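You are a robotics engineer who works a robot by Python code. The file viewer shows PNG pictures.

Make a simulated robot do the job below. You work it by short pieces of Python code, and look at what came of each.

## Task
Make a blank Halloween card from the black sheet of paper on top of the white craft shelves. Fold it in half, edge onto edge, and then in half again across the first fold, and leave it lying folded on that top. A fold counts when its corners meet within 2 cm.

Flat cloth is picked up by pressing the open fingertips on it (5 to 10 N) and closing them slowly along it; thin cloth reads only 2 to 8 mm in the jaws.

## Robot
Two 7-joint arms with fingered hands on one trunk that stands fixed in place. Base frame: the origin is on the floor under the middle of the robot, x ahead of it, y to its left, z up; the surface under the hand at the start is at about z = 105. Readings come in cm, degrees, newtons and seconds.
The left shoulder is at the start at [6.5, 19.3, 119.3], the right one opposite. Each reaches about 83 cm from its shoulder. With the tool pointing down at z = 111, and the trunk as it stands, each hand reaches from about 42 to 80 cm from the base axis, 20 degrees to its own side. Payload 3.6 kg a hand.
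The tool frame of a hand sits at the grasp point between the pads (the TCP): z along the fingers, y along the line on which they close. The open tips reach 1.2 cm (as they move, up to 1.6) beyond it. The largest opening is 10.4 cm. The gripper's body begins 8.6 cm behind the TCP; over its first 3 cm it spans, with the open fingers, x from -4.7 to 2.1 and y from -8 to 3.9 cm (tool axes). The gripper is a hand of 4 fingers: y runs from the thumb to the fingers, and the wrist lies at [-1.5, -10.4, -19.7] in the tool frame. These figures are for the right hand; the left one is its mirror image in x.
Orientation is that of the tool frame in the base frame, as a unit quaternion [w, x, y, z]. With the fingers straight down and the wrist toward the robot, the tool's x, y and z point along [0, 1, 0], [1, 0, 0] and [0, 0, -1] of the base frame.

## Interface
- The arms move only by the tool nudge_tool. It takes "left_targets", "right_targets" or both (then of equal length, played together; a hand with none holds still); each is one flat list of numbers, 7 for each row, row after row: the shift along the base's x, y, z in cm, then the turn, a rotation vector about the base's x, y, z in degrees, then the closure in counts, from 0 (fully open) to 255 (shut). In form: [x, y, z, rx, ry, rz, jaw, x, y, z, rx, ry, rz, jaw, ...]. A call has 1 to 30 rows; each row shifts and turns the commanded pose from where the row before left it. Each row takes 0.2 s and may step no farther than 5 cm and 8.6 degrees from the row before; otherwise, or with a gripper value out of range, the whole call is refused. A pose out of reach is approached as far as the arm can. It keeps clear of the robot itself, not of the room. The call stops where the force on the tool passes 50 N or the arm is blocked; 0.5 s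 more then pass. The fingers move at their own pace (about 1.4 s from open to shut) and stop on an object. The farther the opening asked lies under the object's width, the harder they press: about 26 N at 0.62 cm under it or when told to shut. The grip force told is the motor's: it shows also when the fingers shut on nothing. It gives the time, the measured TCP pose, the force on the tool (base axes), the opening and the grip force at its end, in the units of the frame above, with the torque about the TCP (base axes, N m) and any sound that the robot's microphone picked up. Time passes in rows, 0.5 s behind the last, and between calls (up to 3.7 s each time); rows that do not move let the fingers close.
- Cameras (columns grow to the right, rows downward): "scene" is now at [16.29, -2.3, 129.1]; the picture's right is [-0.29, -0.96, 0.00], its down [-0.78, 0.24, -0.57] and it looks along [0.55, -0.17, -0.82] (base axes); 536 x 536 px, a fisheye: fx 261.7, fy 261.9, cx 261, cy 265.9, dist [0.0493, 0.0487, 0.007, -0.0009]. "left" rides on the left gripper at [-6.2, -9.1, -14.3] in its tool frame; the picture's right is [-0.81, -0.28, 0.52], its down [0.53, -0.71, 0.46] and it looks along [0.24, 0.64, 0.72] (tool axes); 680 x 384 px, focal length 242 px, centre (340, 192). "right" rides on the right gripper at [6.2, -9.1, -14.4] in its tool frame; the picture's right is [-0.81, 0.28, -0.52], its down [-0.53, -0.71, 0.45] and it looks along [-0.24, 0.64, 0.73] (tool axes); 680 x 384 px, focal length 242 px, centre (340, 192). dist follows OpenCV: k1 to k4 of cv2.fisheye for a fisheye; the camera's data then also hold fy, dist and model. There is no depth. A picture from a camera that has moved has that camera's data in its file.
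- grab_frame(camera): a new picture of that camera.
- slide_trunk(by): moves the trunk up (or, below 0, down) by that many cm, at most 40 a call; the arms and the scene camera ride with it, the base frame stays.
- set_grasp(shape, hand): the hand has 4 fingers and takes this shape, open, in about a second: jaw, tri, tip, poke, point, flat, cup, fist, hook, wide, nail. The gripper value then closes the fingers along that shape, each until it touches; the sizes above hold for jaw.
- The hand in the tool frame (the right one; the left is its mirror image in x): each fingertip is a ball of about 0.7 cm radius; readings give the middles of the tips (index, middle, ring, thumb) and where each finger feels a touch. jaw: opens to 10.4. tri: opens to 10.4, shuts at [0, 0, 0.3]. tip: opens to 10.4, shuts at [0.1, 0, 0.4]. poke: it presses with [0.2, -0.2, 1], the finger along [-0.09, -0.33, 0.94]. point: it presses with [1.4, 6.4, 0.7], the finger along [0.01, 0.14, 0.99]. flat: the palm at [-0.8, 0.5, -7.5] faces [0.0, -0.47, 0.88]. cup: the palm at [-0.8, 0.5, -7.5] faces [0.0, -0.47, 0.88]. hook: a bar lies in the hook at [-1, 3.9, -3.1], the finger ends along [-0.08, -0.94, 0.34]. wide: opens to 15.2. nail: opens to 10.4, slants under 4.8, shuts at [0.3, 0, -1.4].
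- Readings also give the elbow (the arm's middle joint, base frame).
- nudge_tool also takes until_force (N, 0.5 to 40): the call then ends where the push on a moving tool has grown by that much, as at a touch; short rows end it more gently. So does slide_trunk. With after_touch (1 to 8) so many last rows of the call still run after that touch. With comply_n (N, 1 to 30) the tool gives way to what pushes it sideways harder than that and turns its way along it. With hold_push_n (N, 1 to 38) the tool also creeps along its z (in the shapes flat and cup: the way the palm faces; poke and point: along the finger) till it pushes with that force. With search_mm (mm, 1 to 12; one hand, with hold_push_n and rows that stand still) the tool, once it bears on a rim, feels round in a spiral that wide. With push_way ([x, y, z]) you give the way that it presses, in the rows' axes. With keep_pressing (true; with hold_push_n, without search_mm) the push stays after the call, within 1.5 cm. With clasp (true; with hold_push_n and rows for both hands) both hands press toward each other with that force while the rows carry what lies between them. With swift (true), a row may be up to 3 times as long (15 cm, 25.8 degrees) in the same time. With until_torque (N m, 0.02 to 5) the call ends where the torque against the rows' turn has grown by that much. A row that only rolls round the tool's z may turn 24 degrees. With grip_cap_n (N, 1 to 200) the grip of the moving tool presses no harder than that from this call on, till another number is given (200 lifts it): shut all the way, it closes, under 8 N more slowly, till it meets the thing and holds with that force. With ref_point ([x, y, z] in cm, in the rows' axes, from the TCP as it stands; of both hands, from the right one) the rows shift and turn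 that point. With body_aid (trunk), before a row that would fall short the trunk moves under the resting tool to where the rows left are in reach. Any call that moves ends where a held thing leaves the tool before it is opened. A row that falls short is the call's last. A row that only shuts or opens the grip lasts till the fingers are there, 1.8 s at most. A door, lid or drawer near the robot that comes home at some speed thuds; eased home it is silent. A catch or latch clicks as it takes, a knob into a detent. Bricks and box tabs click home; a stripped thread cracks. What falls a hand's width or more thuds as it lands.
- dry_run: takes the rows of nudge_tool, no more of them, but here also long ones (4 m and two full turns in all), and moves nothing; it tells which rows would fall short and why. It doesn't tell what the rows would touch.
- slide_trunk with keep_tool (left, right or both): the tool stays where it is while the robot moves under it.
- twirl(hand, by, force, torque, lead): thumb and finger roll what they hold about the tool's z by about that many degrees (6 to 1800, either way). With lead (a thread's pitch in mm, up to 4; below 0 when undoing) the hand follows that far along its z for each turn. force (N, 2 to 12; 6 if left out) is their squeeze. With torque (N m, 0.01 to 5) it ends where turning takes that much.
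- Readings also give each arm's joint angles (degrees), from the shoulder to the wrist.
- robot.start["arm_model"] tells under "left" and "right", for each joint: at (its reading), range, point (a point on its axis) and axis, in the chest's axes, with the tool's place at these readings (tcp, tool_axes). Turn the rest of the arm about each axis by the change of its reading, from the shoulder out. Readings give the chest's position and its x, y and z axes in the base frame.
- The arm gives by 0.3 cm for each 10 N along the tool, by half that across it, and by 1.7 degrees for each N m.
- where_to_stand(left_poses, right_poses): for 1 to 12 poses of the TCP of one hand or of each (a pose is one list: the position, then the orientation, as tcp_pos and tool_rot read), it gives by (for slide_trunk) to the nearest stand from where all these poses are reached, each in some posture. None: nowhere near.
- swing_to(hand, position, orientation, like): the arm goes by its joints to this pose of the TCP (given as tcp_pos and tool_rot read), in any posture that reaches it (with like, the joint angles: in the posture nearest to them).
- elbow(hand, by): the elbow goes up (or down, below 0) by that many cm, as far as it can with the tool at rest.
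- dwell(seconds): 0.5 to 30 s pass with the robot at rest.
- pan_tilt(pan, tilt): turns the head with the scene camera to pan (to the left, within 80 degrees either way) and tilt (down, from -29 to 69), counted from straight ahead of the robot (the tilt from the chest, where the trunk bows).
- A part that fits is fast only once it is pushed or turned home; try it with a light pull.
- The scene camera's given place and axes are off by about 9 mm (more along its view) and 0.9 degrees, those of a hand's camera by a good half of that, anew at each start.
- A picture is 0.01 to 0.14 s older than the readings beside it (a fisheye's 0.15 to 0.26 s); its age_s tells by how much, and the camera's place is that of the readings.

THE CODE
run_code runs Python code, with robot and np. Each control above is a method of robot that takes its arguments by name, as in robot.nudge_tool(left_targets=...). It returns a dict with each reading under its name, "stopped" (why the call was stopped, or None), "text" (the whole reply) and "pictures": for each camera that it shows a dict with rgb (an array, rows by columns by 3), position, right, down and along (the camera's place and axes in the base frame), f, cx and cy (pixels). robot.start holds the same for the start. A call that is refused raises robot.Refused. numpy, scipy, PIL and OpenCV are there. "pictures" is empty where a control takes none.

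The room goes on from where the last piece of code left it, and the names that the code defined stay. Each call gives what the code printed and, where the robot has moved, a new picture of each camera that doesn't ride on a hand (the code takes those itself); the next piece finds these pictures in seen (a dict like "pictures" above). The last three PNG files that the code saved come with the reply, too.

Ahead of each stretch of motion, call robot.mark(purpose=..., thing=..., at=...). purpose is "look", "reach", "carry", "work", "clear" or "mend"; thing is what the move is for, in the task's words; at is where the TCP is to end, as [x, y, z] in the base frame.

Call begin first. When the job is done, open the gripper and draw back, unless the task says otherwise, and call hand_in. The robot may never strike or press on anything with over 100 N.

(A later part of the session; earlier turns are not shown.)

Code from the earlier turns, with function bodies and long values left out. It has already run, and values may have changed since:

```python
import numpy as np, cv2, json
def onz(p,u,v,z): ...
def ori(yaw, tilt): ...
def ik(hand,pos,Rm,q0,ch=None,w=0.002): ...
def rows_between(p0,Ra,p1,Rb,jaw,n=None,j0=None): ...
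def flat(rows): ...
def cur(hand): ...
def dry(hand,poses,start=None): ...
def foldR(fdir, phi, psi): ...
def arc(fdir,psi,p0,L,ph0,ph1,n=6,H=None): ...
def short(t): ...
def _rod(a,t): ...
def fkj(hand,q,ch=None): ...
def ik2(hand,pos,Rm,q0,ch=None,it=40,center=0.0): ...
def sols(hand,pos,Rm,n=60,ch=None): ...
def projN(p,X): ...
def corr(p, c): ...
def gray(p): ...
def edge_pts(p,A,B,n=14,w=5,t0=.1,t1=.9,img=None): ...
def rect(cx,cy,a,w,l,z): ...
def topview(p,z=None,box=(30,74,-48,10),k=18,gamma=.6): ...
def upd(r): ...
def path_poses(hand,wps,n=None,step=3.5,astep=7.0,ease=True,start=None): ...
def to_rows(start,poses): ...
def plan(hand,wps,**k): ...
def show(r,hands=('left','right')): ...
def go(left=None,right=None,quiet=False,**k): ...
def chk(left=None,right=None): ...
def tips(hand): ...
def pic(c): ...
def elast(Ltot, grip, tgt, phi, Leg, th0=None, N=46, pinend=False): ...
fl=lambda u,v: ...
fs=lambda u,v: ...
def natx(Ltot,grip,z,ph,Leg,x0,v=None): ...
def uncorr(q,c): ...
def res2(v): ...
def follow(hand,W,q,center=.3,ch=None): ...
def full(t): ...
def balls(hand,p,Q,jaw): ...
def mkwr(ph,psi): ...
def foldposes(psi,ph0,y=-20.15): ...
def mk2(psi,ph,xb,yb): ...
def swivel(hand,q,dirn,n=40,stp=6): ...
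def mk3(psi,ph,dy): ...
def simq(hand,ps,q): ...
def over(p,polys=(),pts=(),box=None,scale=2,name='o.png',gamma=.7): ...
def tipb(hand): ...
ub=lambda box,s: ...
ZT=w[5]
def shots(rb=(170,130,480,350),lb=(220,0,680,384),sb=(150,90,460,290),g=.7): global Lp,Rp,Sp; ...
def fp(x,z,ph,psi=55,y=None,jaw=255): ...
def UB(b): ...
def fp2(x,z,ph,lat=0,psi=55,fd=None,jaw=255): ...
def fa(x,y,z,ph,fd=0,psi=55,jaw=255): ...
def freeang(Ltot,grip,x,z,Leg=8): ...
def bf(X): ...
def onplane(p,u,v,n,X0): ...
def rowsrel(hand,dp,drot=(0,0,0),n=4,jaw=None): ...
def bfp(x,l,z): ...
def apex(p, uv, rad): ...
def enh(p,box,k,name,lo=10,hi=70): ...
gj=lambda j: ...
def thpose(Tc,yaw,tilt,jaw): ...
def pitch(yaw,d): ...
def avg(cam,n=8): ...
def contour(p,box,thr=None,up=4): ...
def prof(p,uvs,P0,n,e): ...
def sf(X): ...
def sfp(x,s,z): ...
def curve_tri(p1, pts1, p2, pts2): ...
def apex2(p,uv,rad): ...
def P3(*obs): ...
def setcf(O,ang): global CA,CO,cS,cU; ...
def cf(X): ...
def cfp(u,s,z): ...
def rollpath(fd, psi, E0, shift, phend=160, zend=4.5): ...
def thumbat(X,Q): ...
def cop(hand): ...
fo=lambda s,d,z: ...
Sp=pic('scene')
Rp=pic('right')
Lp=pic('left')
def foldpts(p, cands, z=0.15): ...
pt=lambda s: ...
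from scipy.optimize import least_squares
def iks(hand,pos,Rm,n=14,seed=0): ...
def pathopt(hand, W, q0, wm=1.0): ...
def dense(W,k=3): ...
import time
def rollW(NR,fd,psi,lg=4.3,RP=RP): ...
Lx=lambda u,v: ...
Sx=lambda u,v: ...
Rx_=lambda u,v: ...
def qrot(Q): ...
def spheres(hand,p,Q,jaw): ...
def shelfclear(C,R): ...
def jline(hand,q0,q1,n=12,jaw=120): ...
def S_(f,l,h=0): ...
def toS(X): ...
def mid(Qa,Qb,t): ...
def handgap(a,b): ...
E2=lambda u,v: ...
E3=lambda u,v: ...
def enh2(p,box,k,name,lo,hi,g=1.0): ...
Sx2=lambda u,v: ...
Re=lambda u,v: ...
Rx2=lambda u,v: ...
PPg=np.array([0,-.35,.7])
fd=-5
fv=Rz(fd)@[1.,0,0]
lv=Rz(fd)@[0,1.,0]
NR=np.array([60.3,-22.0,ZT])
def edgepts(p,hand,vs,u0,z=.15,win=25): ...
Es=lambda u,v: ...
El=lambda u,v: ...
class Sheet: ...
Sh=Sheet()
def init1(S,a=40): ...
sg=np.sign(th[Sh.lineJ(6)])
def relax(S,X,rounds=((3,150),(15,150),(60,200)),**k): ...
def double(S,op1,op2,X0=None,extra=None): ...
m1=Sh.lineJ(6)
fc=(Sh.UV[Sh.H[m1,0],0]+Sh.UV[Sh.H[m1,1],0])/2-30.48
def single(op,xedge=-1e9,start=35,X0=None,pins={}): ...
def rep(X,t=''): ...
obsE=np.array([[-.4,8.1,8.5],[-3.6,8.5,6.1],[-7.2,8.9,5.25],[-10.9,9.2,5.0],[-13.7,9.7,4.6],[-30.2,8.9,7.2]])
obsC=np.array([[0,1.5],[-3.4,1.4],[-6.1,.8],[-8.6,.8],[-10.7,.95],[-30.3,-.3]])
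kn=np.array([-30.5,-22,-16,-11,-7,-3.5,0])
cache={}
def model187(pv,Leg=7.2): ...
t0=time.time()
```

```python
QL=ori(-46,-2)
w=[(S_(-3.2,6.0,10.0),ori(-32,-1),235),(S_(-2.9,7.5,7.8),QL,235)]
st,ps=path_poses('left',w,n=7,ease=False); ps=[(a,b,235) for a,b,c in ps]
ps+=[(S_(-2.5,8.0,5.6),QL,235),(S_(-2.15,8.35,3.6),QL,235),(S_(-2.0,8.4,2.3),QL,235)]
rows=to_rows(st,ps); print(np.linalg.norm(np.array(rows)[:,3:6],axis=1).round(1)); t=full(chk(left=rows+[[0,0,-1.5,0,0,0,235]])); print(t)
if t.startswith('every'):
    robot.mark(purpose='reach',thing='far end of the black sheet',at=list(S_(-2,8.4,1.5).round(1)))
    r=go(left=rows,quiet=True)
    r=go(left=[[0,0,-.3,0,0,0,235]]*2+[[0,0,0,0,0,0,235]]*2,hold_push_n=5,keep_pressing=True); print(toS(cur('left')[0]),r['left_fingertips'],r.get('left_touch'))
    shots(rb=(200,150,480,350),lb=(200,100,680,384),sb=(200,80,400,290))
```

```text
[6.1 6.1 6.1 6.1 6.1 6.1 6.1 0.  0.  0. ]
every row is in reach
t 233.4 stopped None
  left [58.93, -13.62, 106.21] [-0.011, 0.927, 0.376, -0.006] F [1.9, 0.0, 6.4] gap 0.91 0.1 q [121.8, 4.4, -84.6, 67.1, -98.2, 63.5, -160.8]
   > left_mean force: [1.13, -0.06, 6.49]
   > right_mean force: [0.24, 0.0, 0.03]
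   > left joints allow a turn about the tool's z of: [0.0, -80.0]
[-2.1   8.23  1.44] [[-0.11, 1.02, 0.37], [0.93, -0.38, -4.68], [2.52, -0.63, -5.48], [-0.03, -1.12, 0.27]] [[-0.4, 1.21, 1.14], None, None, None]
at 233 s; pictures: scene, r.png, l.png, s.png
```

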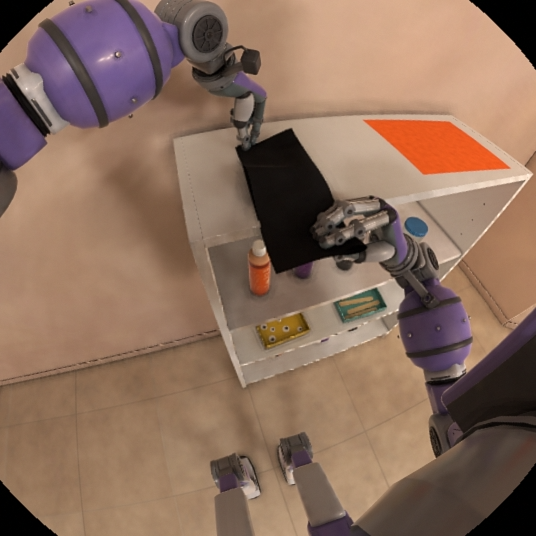

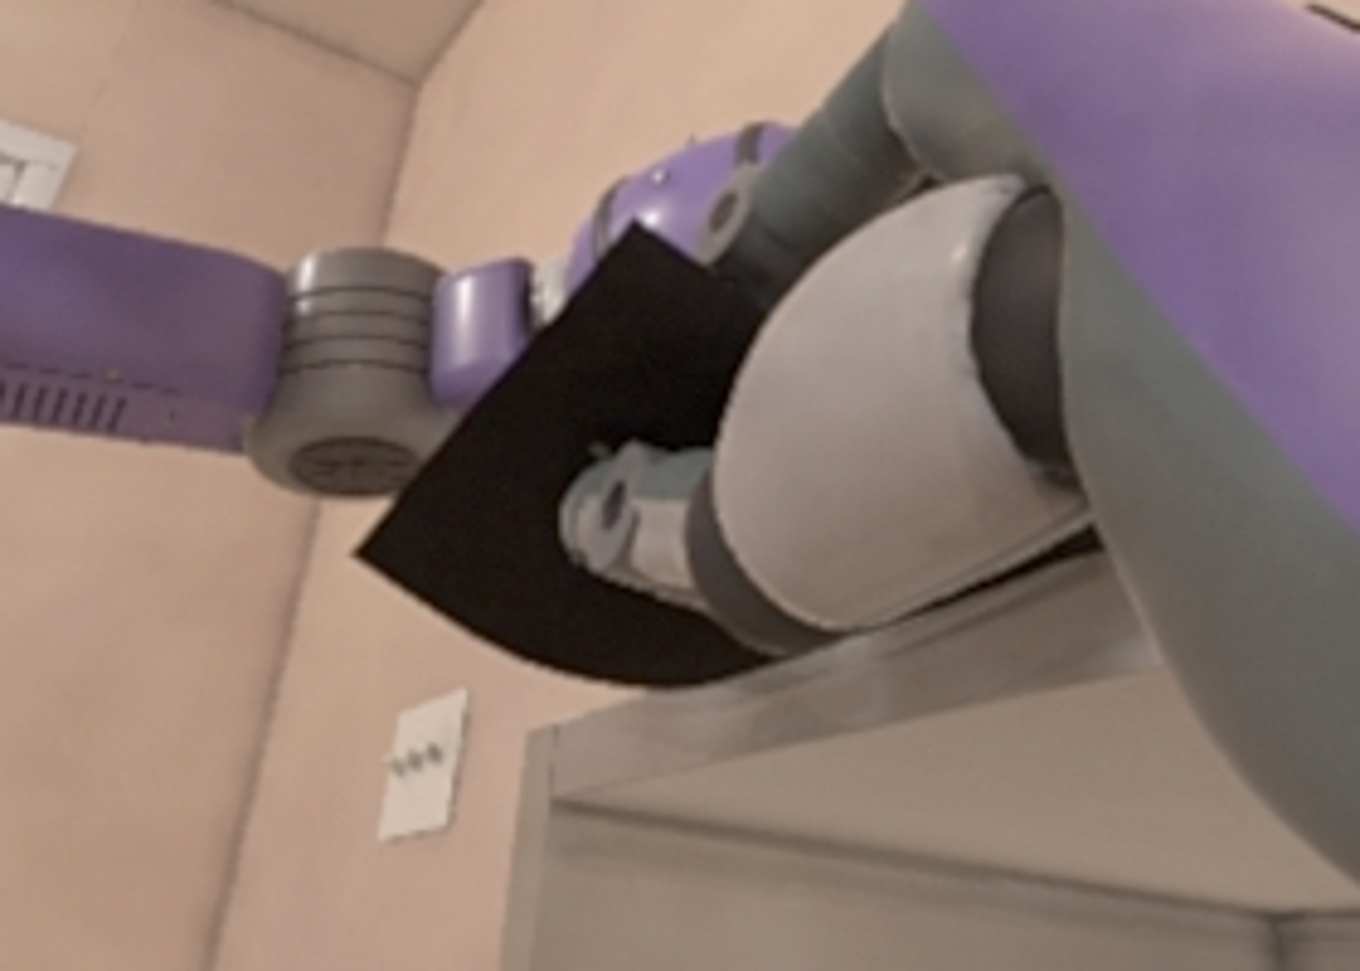

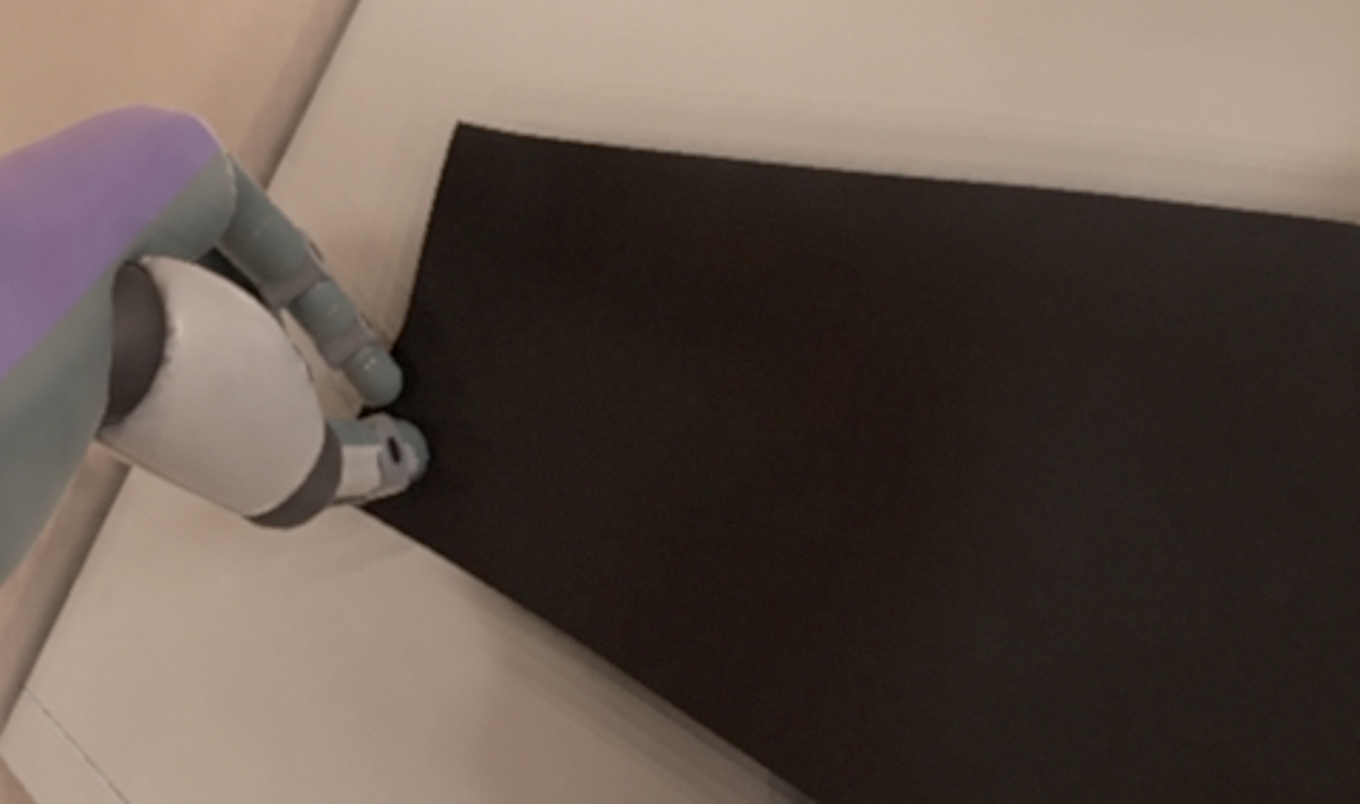

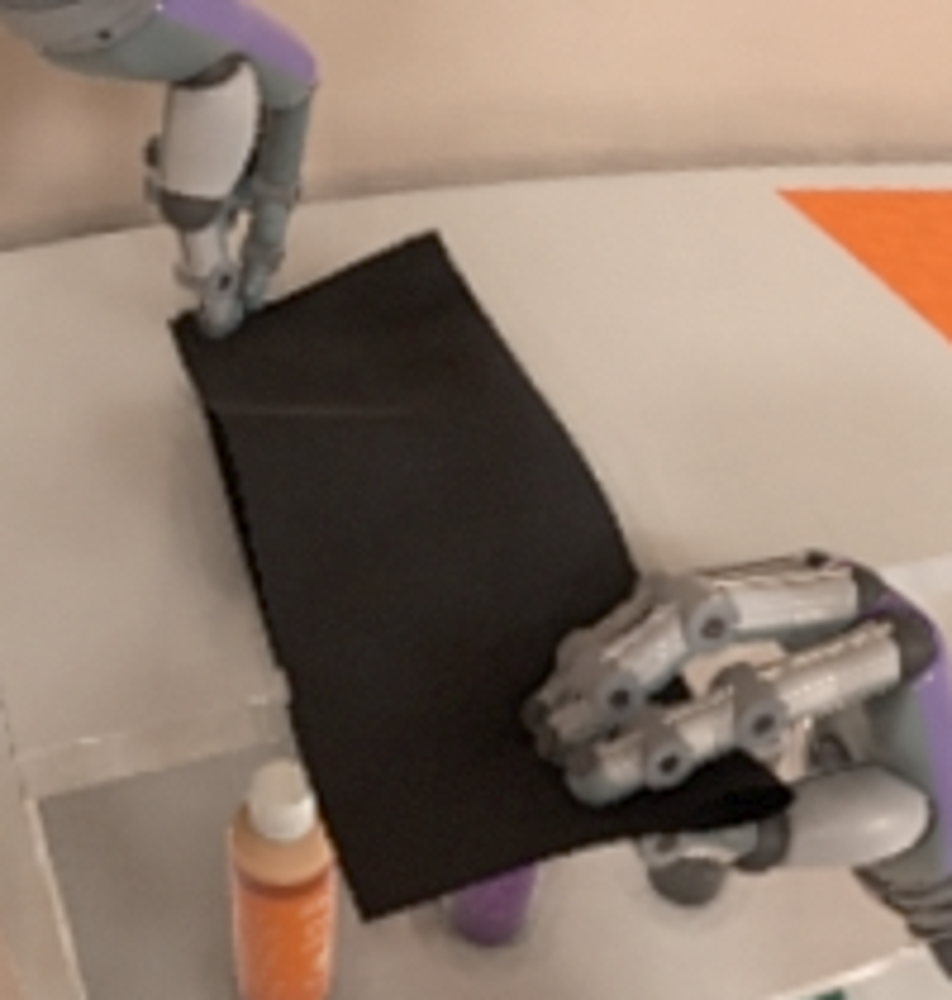

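```python
kl=min(1360/480,1000/284); ks=min(1360/200,1000/210); kr=1360/280
Lx=lambda u,v:(Lp,200+(u+.5)/kl-.5,100+(v+.5)/kl-.5); Sx=lambda u,v:(Sp,200+(u+.5)/ks-.5,80+(v+.5)/ks-.5); Rx2=lambda u,v:(Rp,200+(u+.5)/kr-.5,150+(v+.5)/kr-.5)
X_={}
for nm,o in dict(FL=(Rx2(352,553),Sx(362,920)),NL=(Rx2(636,218),Sx(793,797)),NR=(Lx(458,120),Sx(438,230))).items():
    X,e=P3(*o); X_[nm]=X; print(nm,X,e,toS(X))
print('FR',toS(onz(*Sx(166,322),ZT+.3)),[toS(onz(*Lx(*u),ZT+.3)) for u in [(357,506),(470,573),(640,680),(820,803),(402,325),(360,410)]])
print('tips',[toS(t) for t in tips('left')[[0,3]]],'cop',toS(cop('left')))
p,Q=cur('right'); print('PP',toS(p+Q@PPg),{k:(Q.T@(v-p)).round(2) for k,v in X_.items()})
```

```text
FL [ 30.79  -8.52 105.67] [0.01, 0.01] [-30.57  10.86   0.89]
NL [ 30.16 -19.45 106.92] [0.06, 0.06] [-30.25  -0.08   2.14]
NR [ 58.97 -21.83 107.6 ] [0.03, 0.03] [-1.34  0.06  2.83]
FR [-1.78 10.94  0.3 ] [array([-2.08, 10.83,  0.3 ]), array([-5.81, 10.81,  0.3 ]), array([-9.97, 10.89,  0.3 ]), array([-13.13,  11.07,   0.3 ]), array([-0.78,  5.74,  0.3 ]), array([-0.75,  8.51,  0.3 ])]
tips [array([-1.4 ,  7.48,  1.04]), array([-2.97,  8.94,  1.2 ])] cop [-2.07  7.29  0.2 ]
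PP [-27.85   4.59   0.99] {'FL': array([ 2.24, -1.11,  7.12]), 'NL': array([ 2.87,  0.13, -3.81]), 'NR': array([-24.85,   8.22,  -5.29])}
at 233 s; pictures: none, as the robot has not moved
```

```python
NR=NR-fv*.75-lv*.5; PSI=93.4; LG=5.0
def RW(gx,z,ph,l=None): Q=foldR(fd,ph,PSI); return (S_(gx,LG if l is None else l,z)-Q@PPg,Q,255)
RP1=[(-26.5,4.2,34),(-24.2,7.6,58),(-20.5,9.8,86),(-16.5,9.7,117),(-12.8,7.9,150)]
v=None
for gx,z,ph in RP1+[(-9,6.8,158),(-5,6,160),(-3.5,6,165)]:
    v,x,zz,Fx,Nn,km=elast(30.48,2.5,(gx,z),ph-8,7.2,th0=v,N=36,pinend=True); print(gx,z,ph,'Fx/N %.2f'%(Fx/Nn),'rmin %.1f'%(1/km),'apex %.1f top %.1f'%(x.min(),zz.max()))
st,psR=path_poses('right',[RW(*x) for x in RP1],step=3,astep=7.5); rowsR=to_rows(st,psR)
print(len(rowsR),np.linalg.norm(np.array(rowsR)[:,3:6],axis=1).round(1)); print(chk(right=rowsR)[:400])
print('shelf',[round(shelfclear(*spheres('right',*x))[0],1) for x in psR]); print('hands',[handgap((*cur('left'),235),x)[0] for x in psR[::3]])
```

```text
-26.5 4.2 34 Fx/N 1.43 rmin 4.7 apex -26.5 top 4.2
-24.2 7.6 58 Fx/N 0.76 rmin 5.6 apex -24.2 top 7.6
-20.5 9.8 86 Fx/N 0.52 rmin 4.4 apex -20.5 top 9.8
-16.5 9.7 117 Fx/N 0.35 rmin 3.3 apex -19.2 top 9.7
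-12.8 7.9 150 Fx/N 0.18 rmin 2.6 apex -18.5 top 7.9
-9 6.8 158 Fx/N 0.09 rmin 2.4 apex -16.9 top 6.8
-5 6 160 Fx/N 0.03 rmin 2.4 apex -15.0 top 6.0
-3.5 6 165 Fx/N 0.04 rmin 2.5 apex -14.2 top 6.0
23 [3.8 4.4 4.9 5.3 5.7 6.1 6.4 6.6 6.8 6.9 7.  7.  7.  6.9 6.8 6.6 6.4 6.1 5.7 5.3 4.9 4.4 3.8]
every row is in reach
right fingertips at the last pose, as now bent (base frame): [[48.1, -16.6, 112.1], [46.6, -16.5, 111.3], [45.0, -16.7, 110.8], [46.9, -16.7, 113.1]]
shelf [np.float64(1.9), np.float64(2.0), np.float64(2.1), np.float64(2.3), np.float64(2.5), np.float64(2.7), np.float64(2.9), np.float64(3.2), np.float64(3.5), np.float64(3.8), np.float64(4.2), np.float64(4.3), np.float64(4.3), np.float64(4.0), np.float64(3.7), np.float64(3.5), np.float64(3.3), np.float64(3.0), np.float64(2.7), np.float64(2.5), np.float64(2.2), np.float64(2.0), np.float64(1.8)]
hands [np.float64(14.3), np.float64(12.9), np.float64(10.9), np.float64(8.3), np.float64(6.3), np.float64(5.2), np.float64(5.2), np.float64(5.5)]
at 233 s; pictures: scene
```

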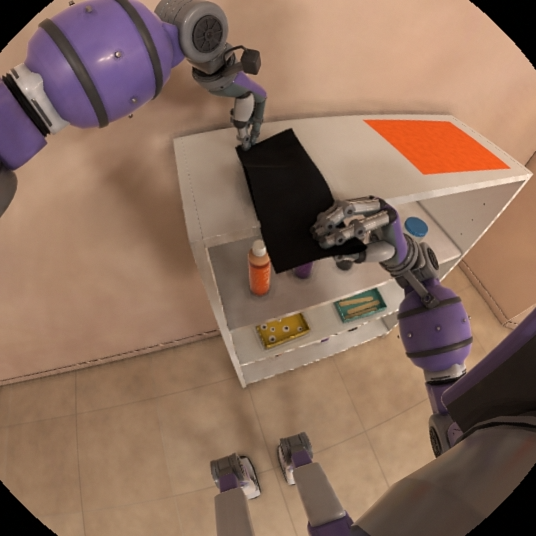

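```python
RP1[-1]=(-12.4,7.4,158)
st,psR=path_poses('right',[RW(*x) for x in RP1],step=3,astep=7.8); rowsR=to_rows(st,psR); print(len(rowsR))
robot.mark(purpose='work',thing='black sheet of paper, second fold',at=list(psR[-1][0].round(1)))
r=go(right=rowsR[:12]); show(r,['left'])
shots(rb=(100,50,500,384),lb=(200,0,680,384),sb=(180,60,420,290))
```

```text
24
t 236.3 stopped None
  right [39.82, -16.49, 114.54] [-0.477, 0.489, 0.481, 0.55] F [-0.8, -0.2, 0.0] gap 0.0 6.3 q [-4.3, 64.1, 26.2, 136.6, 140.2, -17.2, 20.8]
   > right joints allow a turn about the tool's z of: [150.0, -210.0]
t 236.3 stopped None
  left [58.92, -13.57, 106.25] [-0.011, 0.927, 0.376, -0.007] F [0.5, 0.2, 4.5] gap 0.92 0.2 q [122.4, 4.5, -84.3, 67.3, -98.0, 64.1, -160.7]
   > right joints allow a turn about the tool's z of: [150.0, -210.0]
at 236 s; pictures: scene, r.png, l.png, s.png
```

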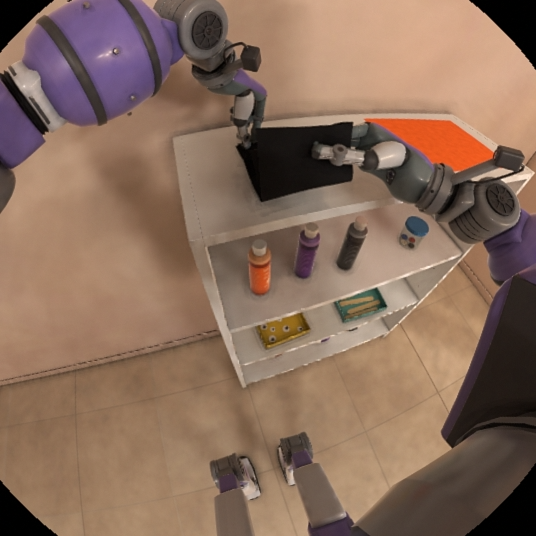

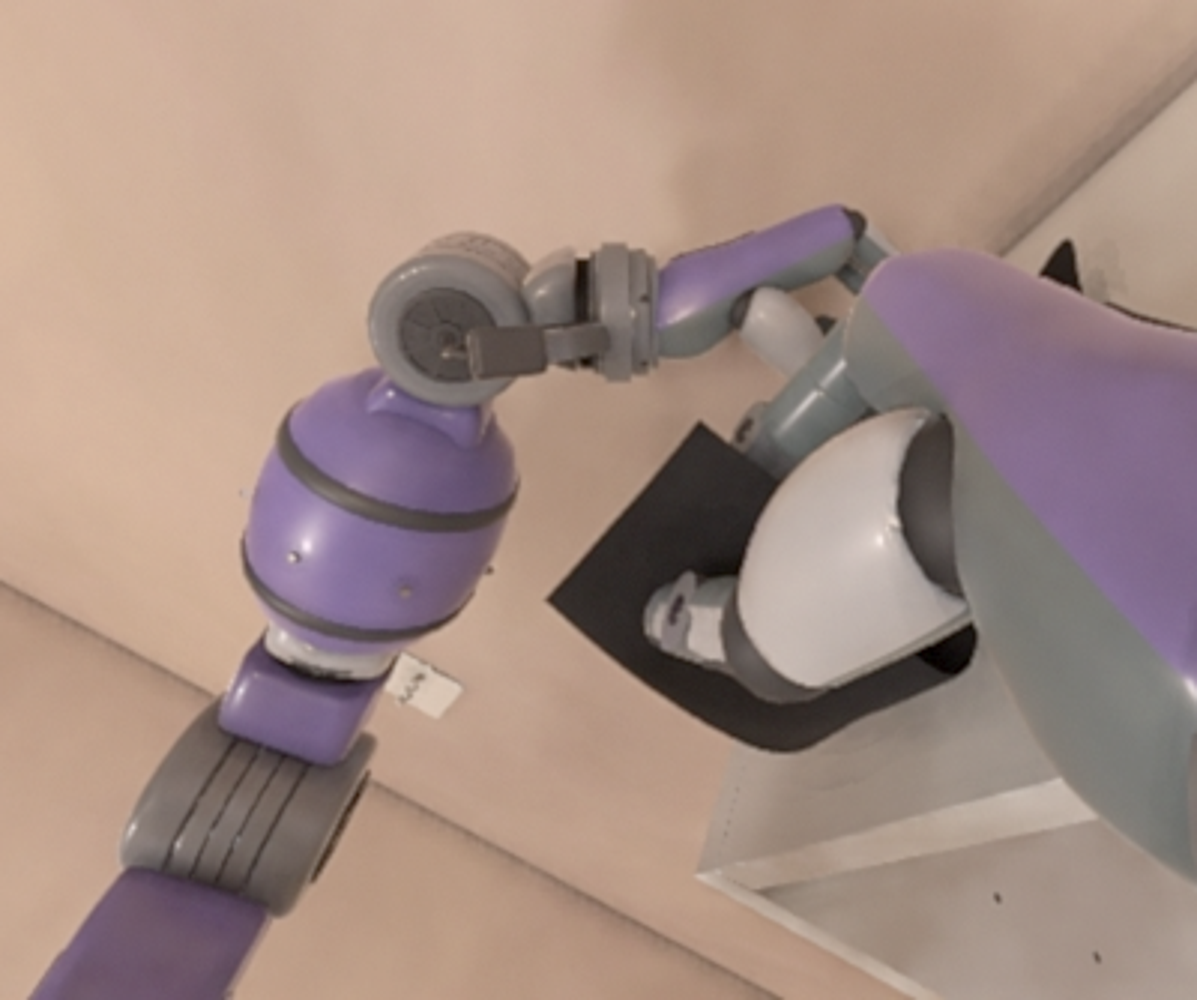

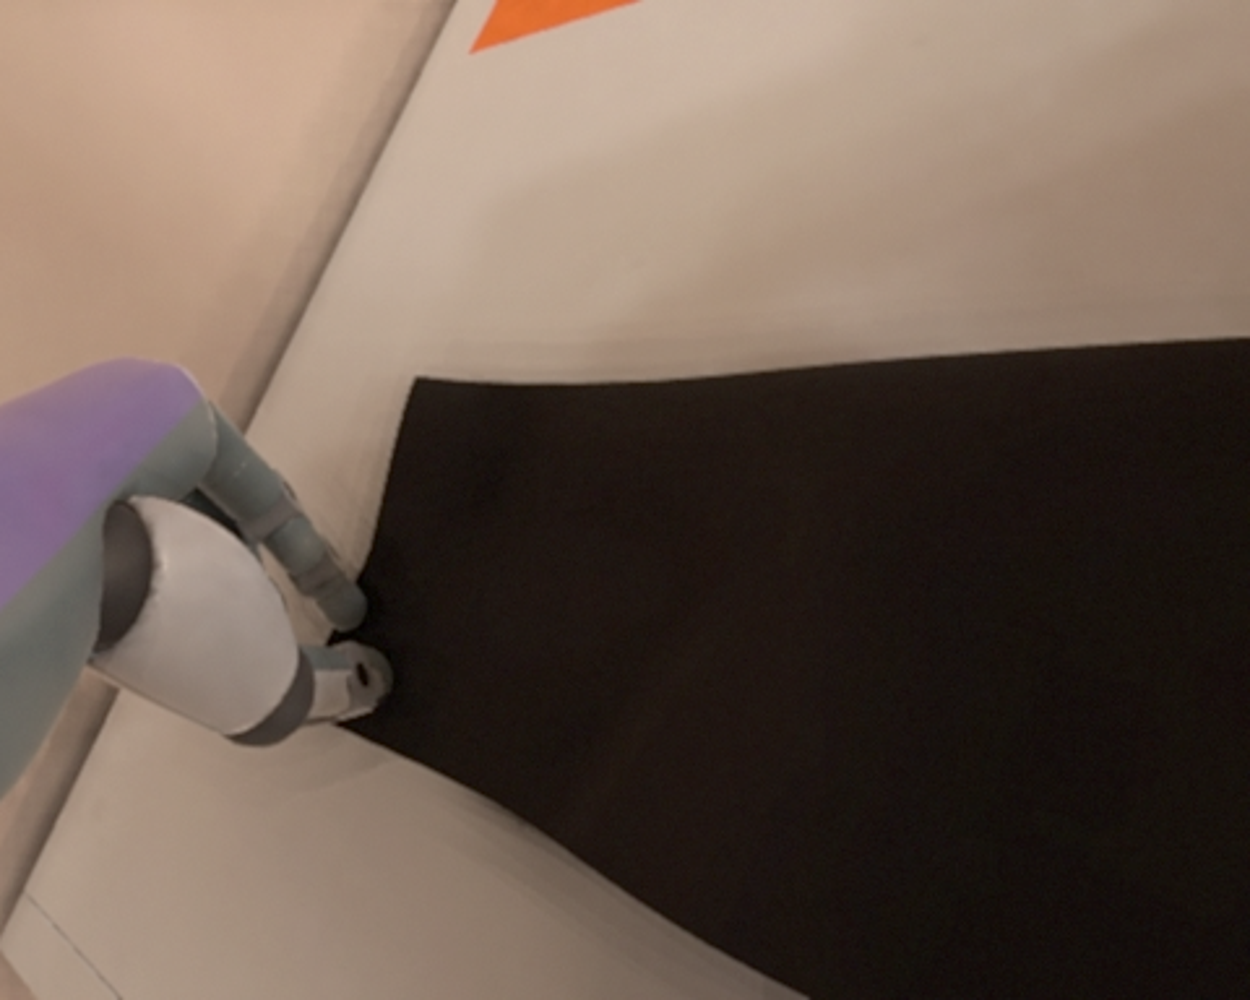

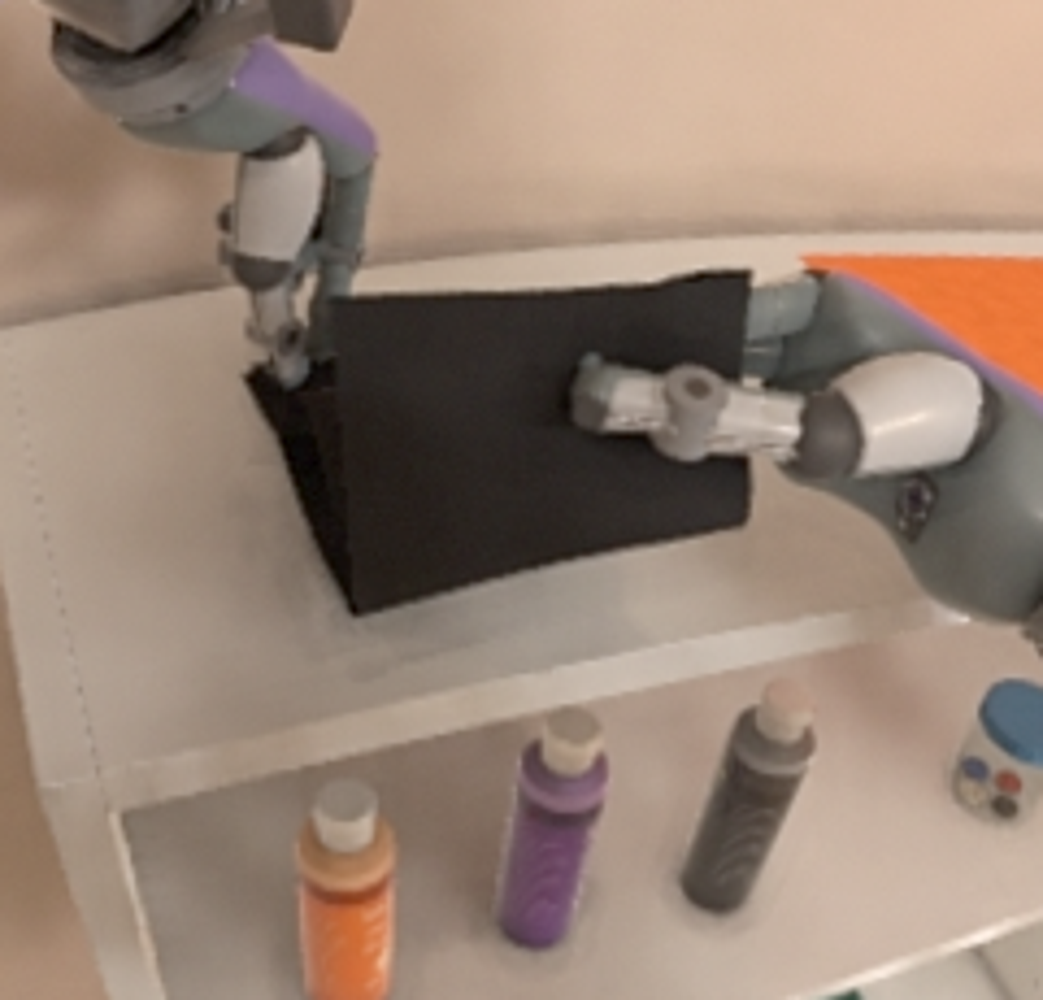

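```python
fin=to_rows((psR[-1][0],psR[-1][1]),[RW(-9,6.8,160),RW(-4,6,163)])
t=full(chk(right=rowsR[12:]+fin)); print(t)
if t.startswith('every'):
    r=go(right=rowsR[12:]); show(r,['left'])
    shots(rb=(100,50,600,384),lb=(200,0,680,384),sb=(200,70,400,260))
```

```text
every row is in reach
t 239.1 stopped None
  right [47.61, -17.15, 111.79] [-0.691, 0.693, 0.084, 0.185] F [-0.5, -0.5, 1.0] gap 0.0 6.5 q [-31.6, 99.7, 58.2, 115.3, 136.6, -43.3, 101.0]
   > right joints allow a turn about the tool's z of: [80.0, -40.0]
t 239.1 stopped None
  left [58.94, -13.6, 106.26] [-0.011, 0.927, 0.376, -0.006] F [0.0, -1.2, 4.2] gap 0.83 0.1 q [122.5, 4.5, -84.4, 67.3, -98.0, 64.1, -160.7]
   > right joints allow a turn about the tool's z of: [80.0, -40.0]
at 239 s; pictures: scene, r.png, l.png, s.png
```

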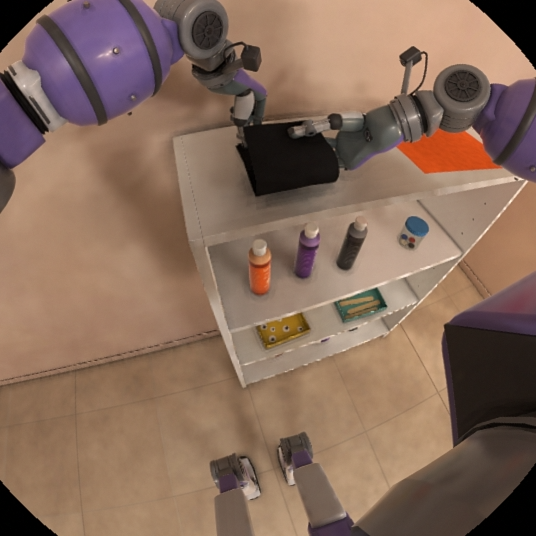

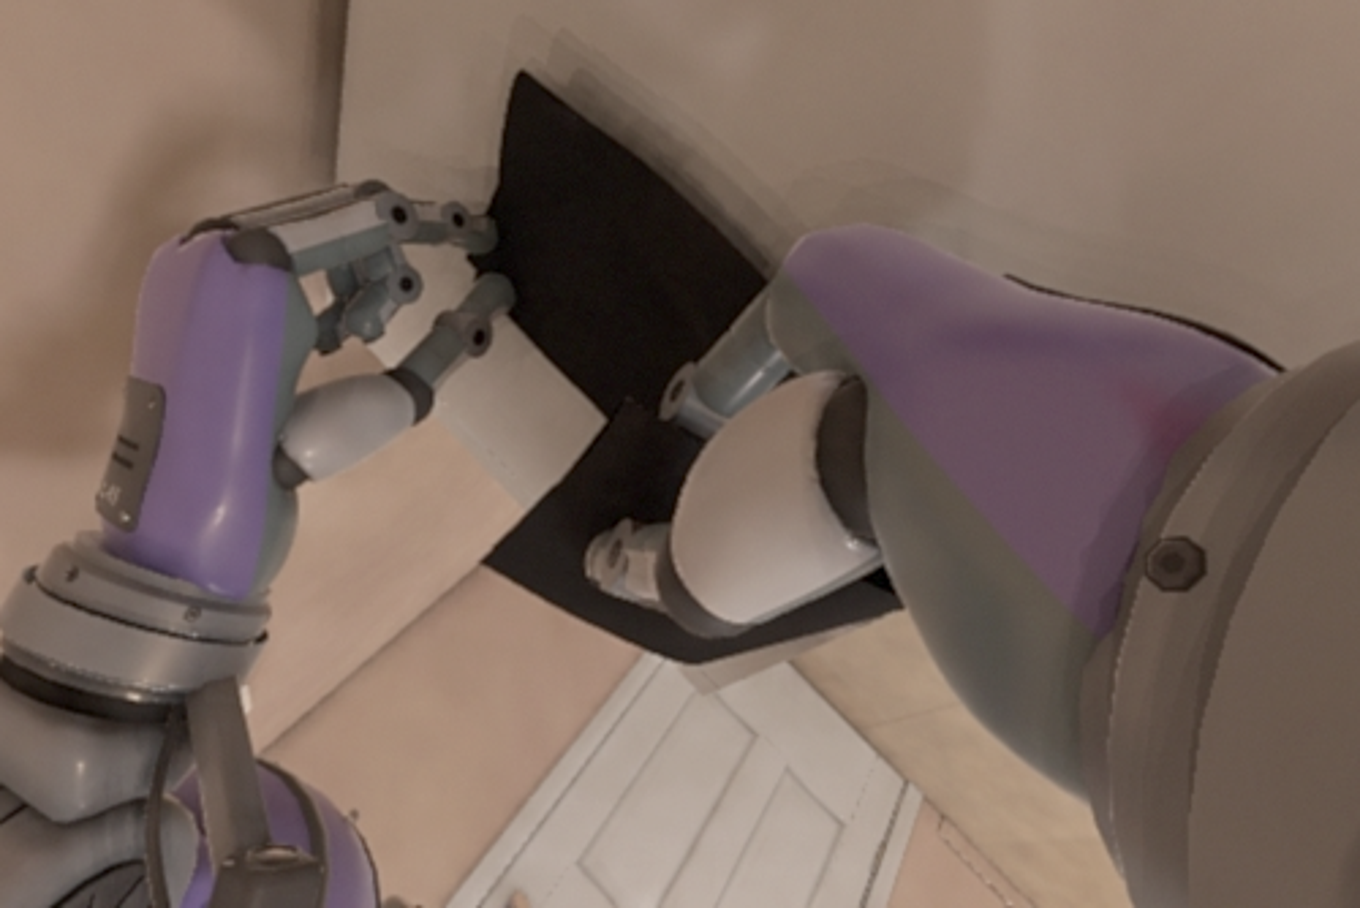

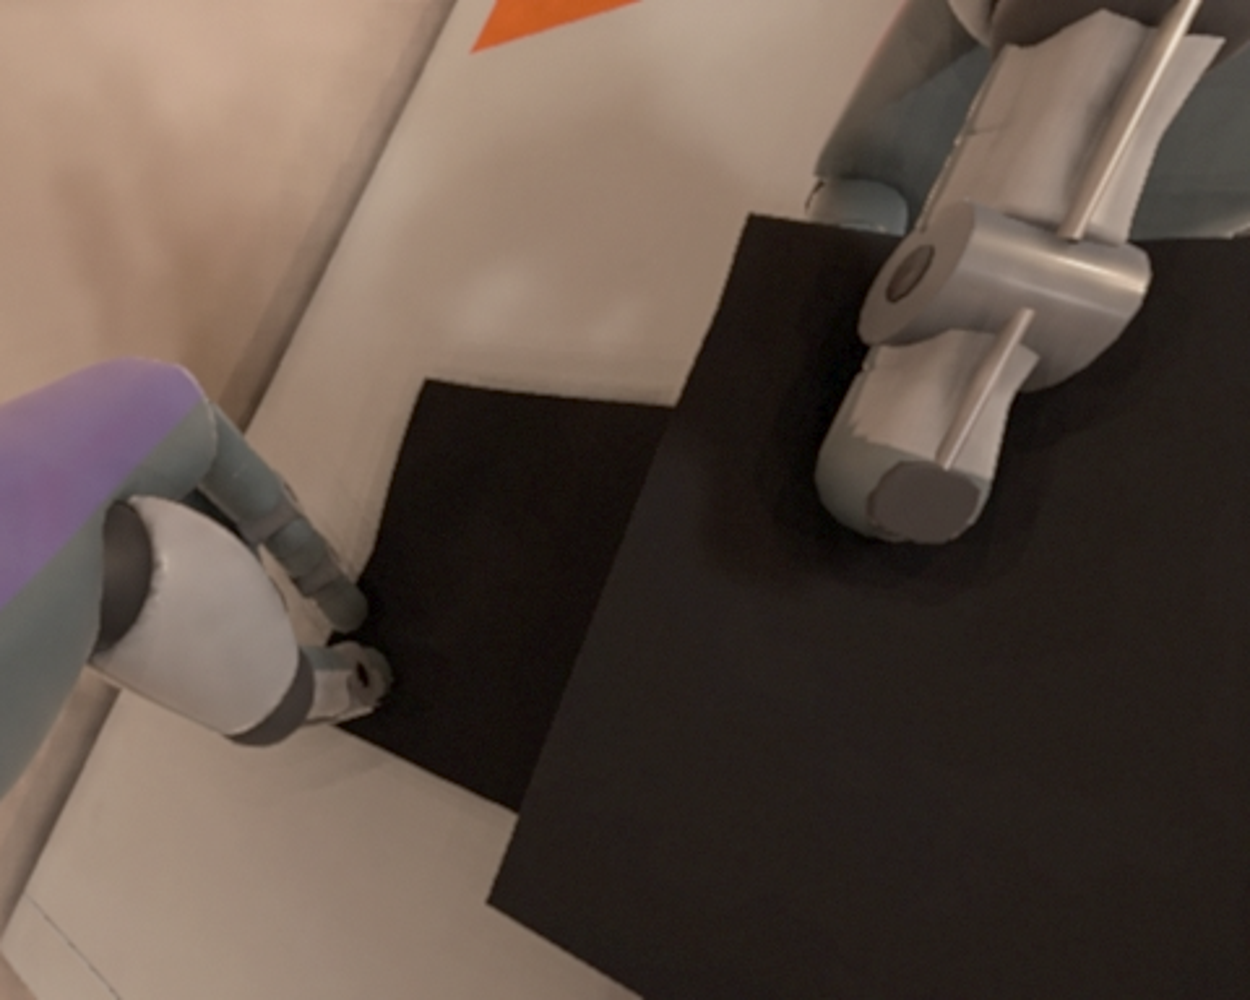

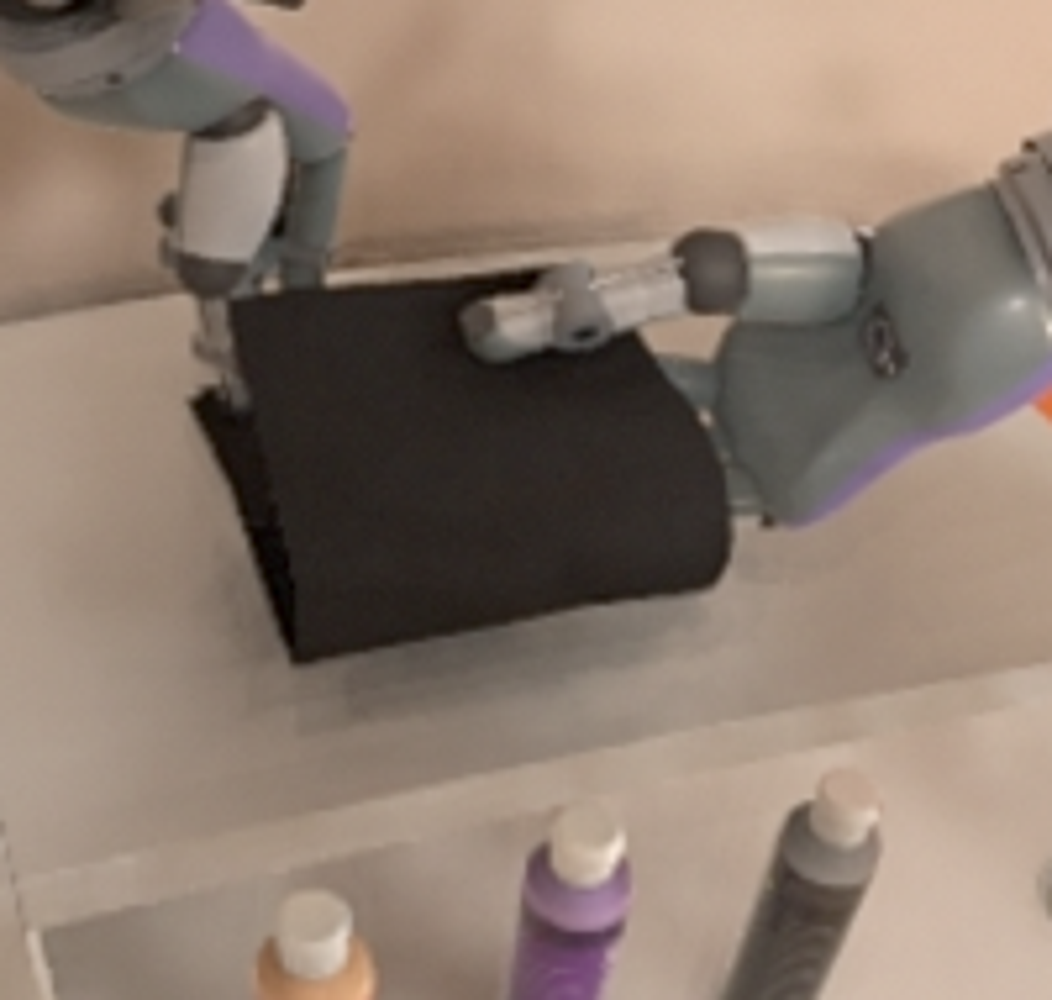

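```python
def mk(p,box):
    k=min(1360/(box[2]-box[0]),1000/(box[3]-box[1])); return lambda u,v:(p,box[0]+(u+.5)/k-.5,box[1]+(v+.5)/k-.5)
def shots2(rb,lb,sb):
    global a_,b_,c_
    shots(rb=rb,lb=lb,sb=sb); a_,b_,c_=mk(Rp,rb),mk(Lp,lb),mk(Sp,sb)
a_,b_,c_=mk(Rp,(100,50,600,384)),mk(Lp,(200,0,680,384)),mk(Sp,(200,70,400,260))
for nm,o in dict(FL=(a_(481,563),b_(486,902),c_(229,298)),NL=(a_(627,398),b_(749,212)),NR=(a_(521,69),b_(426,378)),FR=(a_(466,257),c_(189,401))).items():
    X,e=P3(*o); X_[nm]=X; print(nm,X,e,toS(X))
print([toS(onz(*b_(*u),ZT+.3)) for u in [(335,724),(420,764),(517,812)]])
print('apexL',toS(onz(*c_(291,663),ZT+2.2)),'apexR',toS(onz(*c_(715,586),ZT+2.2)))
p,Q=cur('right'); print('PP',toS(p+Q@PPg),{k:(Q.T@(v-p)).round(2) for k,v in X_.items()})
C,R_=spheres('left',*cur('left'),235); print([(toS(c).tolist(),r_) for c,r_ in zip(C[12:],R_[12:])])
```

```text
FL [ 50.46 -10.48 113.03] [0.1, 0.16, 0.15] [-10.06  11.11   8.26]
NL [ 49.73 -21.41 112.62] [0.04, 0.04] [-9.83  0.17  7.85]
NR [ 59.1  -21.98 107.06] [0.04, 0.04] [-0.45  0.41  2.28]
FR [ 60.74 -11.32 104.55] [0.18, 0.18] [ 0.26 11.18 -0.22]
[array([-1.47, 11.23,  0.3 ]), array([-4.48, 11.  ,  0.3 ]), array([-7.27, 10.84,  0.3 ])]
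apexL [-18.47  11.25   2.2 ] apexR [-17.48  -0.66   2.2 ]
PP [-12.41   4.92   7.36] {'FL': array([ 2.15, -0.29,  7.03]), 'NL': array([ 2.85,  0.15, -3.9 ]), 'NR': array([ 9.45,  8.82, -3.28]), 'FR': array([ 8.53, 11.43,  7.44])}
[([-2.24, 9.53, 1.22], np.float64(0.8)), ([-2.97, 10.17, 3.34], np.float64(1.1)), ([-3.95, 11.03, 6.58], np.float64(1.6)), ([-4.94, 11.9, 10.21], np.float64(2.2)), ([-1.01, 10.22, 13.01], np.float64(3.5)), ([-4.27, 13.19, 16.62], np.float64(3.8)), ([-7.81, 16.41, 21.44], np.float64(5.0)), ([-11.98, 9.81, 16.13], np.float64(3.0))]
at 239 s; pictures: none, as the robot has not moved
```

```python
LG=5.0
st,ps1=path_poses('right',[RW(-9.0,6.6,162)],n=3)
psR=ps1+[ps1[-1]]*3+path_poses('right',[RW(-3.4,6.1,166)],n=6,start=ps1[-1][:2])[1]
stL=cur('left'); pL,QL=stL; QL2=ori(-46,2)
psL=[(pL,QL,235)]*3+[(pL+[0.1,0,1.5],QL,235),(pL+[0.3,.2,5],QL,235),(pL+[0,.2,8.7],QL,235)]+path_poses('left',[(S_(-4.5,8.6,11.2),QL2,235),(S_(-8.3,7.3,9.6),QL2,235)],n=6,start=(pL+[0,.2,8.7],QL))[1]
rowsL=to_rows(stL,psL); rowsR=to_rows(st,psR); rowsL[3][2]+=.3
print(chk(left=rowsL,right=rowsR)[:500]); print([handgap(a,b) for a,b in zip(psL,psR)][5:]); print(shelfclear(*spheres('right',*psR[-1])),shelfclear(*spheres('right',psR[-1][0],psR[-1][1],215)))
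print(handgap((S_(-8.3,7.3,4.5),QL2,235),psR[-1]),handgap((S_(-8.3,7.3,4.5),QL2,235),(psR[-1][0],psR[-1][1],215)))
```

```text
every row is in reach
left fingertips at the last pose, as now bent (base frame): [[52.6, -15.2, 114.1], [52.1, -13.4, 119.1], [53.1, -12.0, 119.9], [51.0, -13.5, 114.1]]
right fingertips at the last pose, as now bent (base frame): [[57.4, -17.4, 110.2], [55.7, -17.2, 109.8], [54.0, -17.4, 109.8], [56.5, -17.4, 111.4]]
[(np.float64(7.3), (np.int64(12), np.int64(0))), (np.float64(6.3), (np.int64(0), np.int64(0))), (np.float64(5.0), (np.int64(0), np.int64(12))), (np.float64(3.7), (np.int64(0), np.int64(12))), (np.float64(3.0), (np.int64(0), np.int64(12))), (np.float64(3.1), (np.int64(0), np.int64(12))), (np.float64(3.4), (np.int64(4), np.int64(12)))]
(np.float64(0.6475230740843927), 10) (np.float64(0.3327667506430203), 10)
(np.float64(0.7), (np.int64(1), np.int64(8))) (np.float64(0.7), (np.int64(5), np.int64(12)))
at 239 s; pictures: scene
```

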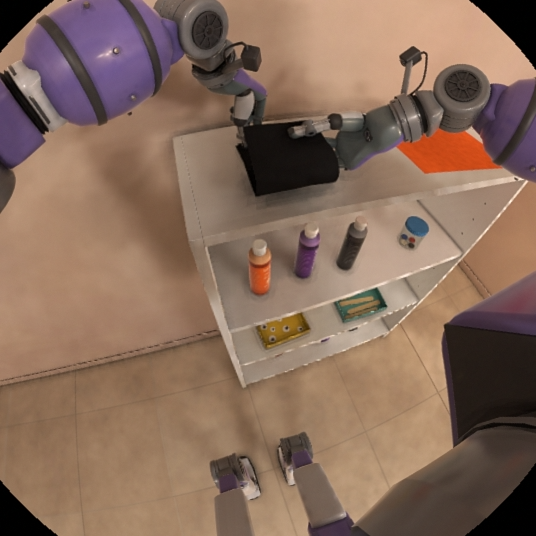

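```python
st,ps1=path_poses('right',[RW(-9.0,7.0,164)],n=3)
psR=ps1+[ps1[-1]]*3+path_poses('right',[RW(-3.5,7.0,170)],n=6,start=ps1[-1][:2])[1]
psL=[(pL,QL,235)]*3+[(pL+[0.1,0,1.5],QL,235),(pL+[0.3,.2,5],QL,235),(pL+[0,.2,8.9],QL,235)]+path_poses('left',[(S_(-4.8,8.6,11.5),QL2,235),(S_(-9.0,7.3,10.2),QL2,235)],n=6,start=(pL+[0,.2,8.9],QL))[1]
rowsL=to_rows(stL,psL); rowsR=to_rows(st,psR); rowsL[3][2]+=.3
t=full(chk(left=rowsL,right=rowsR)); print(t,min(handgap(a,b)[0] for a,b in zip(psL,psR)),shelfclear(*spheres('right',*psR[-1])))
if t.startswith('every'):
    robot.mark(purpose='work',thing='black sheet of paper, second fold',at=list(psR[-1][0].round(1)))
    r=go(right=rowsR[:3],quiet=True)
    r=go(left=rowsL[3:],right=rowsR[3:])
    shots2((100,50,600,384),(200,60,680,384),(200,70,400,260))
```

```text
every row is in reach 2.8 (np.float64(1.733438389032375), 10)
t 242.4 stopped None
  left [51.34, -14.28, 114.93] [0.013, 0.928, 0.372, 0.004] F [0.6, 1.2, -0.6] gap 0.74 0.1 q [131.3, 9.5, -80.0, 85.6, -96.9, 70.5, -146.0]
  right [56.63, -17.79, 111.36] [-0.7, 0.705, 0.011, 0.113] F [-0.1, 0.3, 0.1] gap 0.0 5.8 q [-39.0, 118.8, 60.0, 88.1, 152.6, -54.4, 95.9]
   > left joints allow a turn about the tool's z of: [10.0, -90.0]
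   > right joints allow a turn about the tool's z of: [70.0, -50.0]
at 242 s; pictures: scene, r.png, l.png, s.png
```

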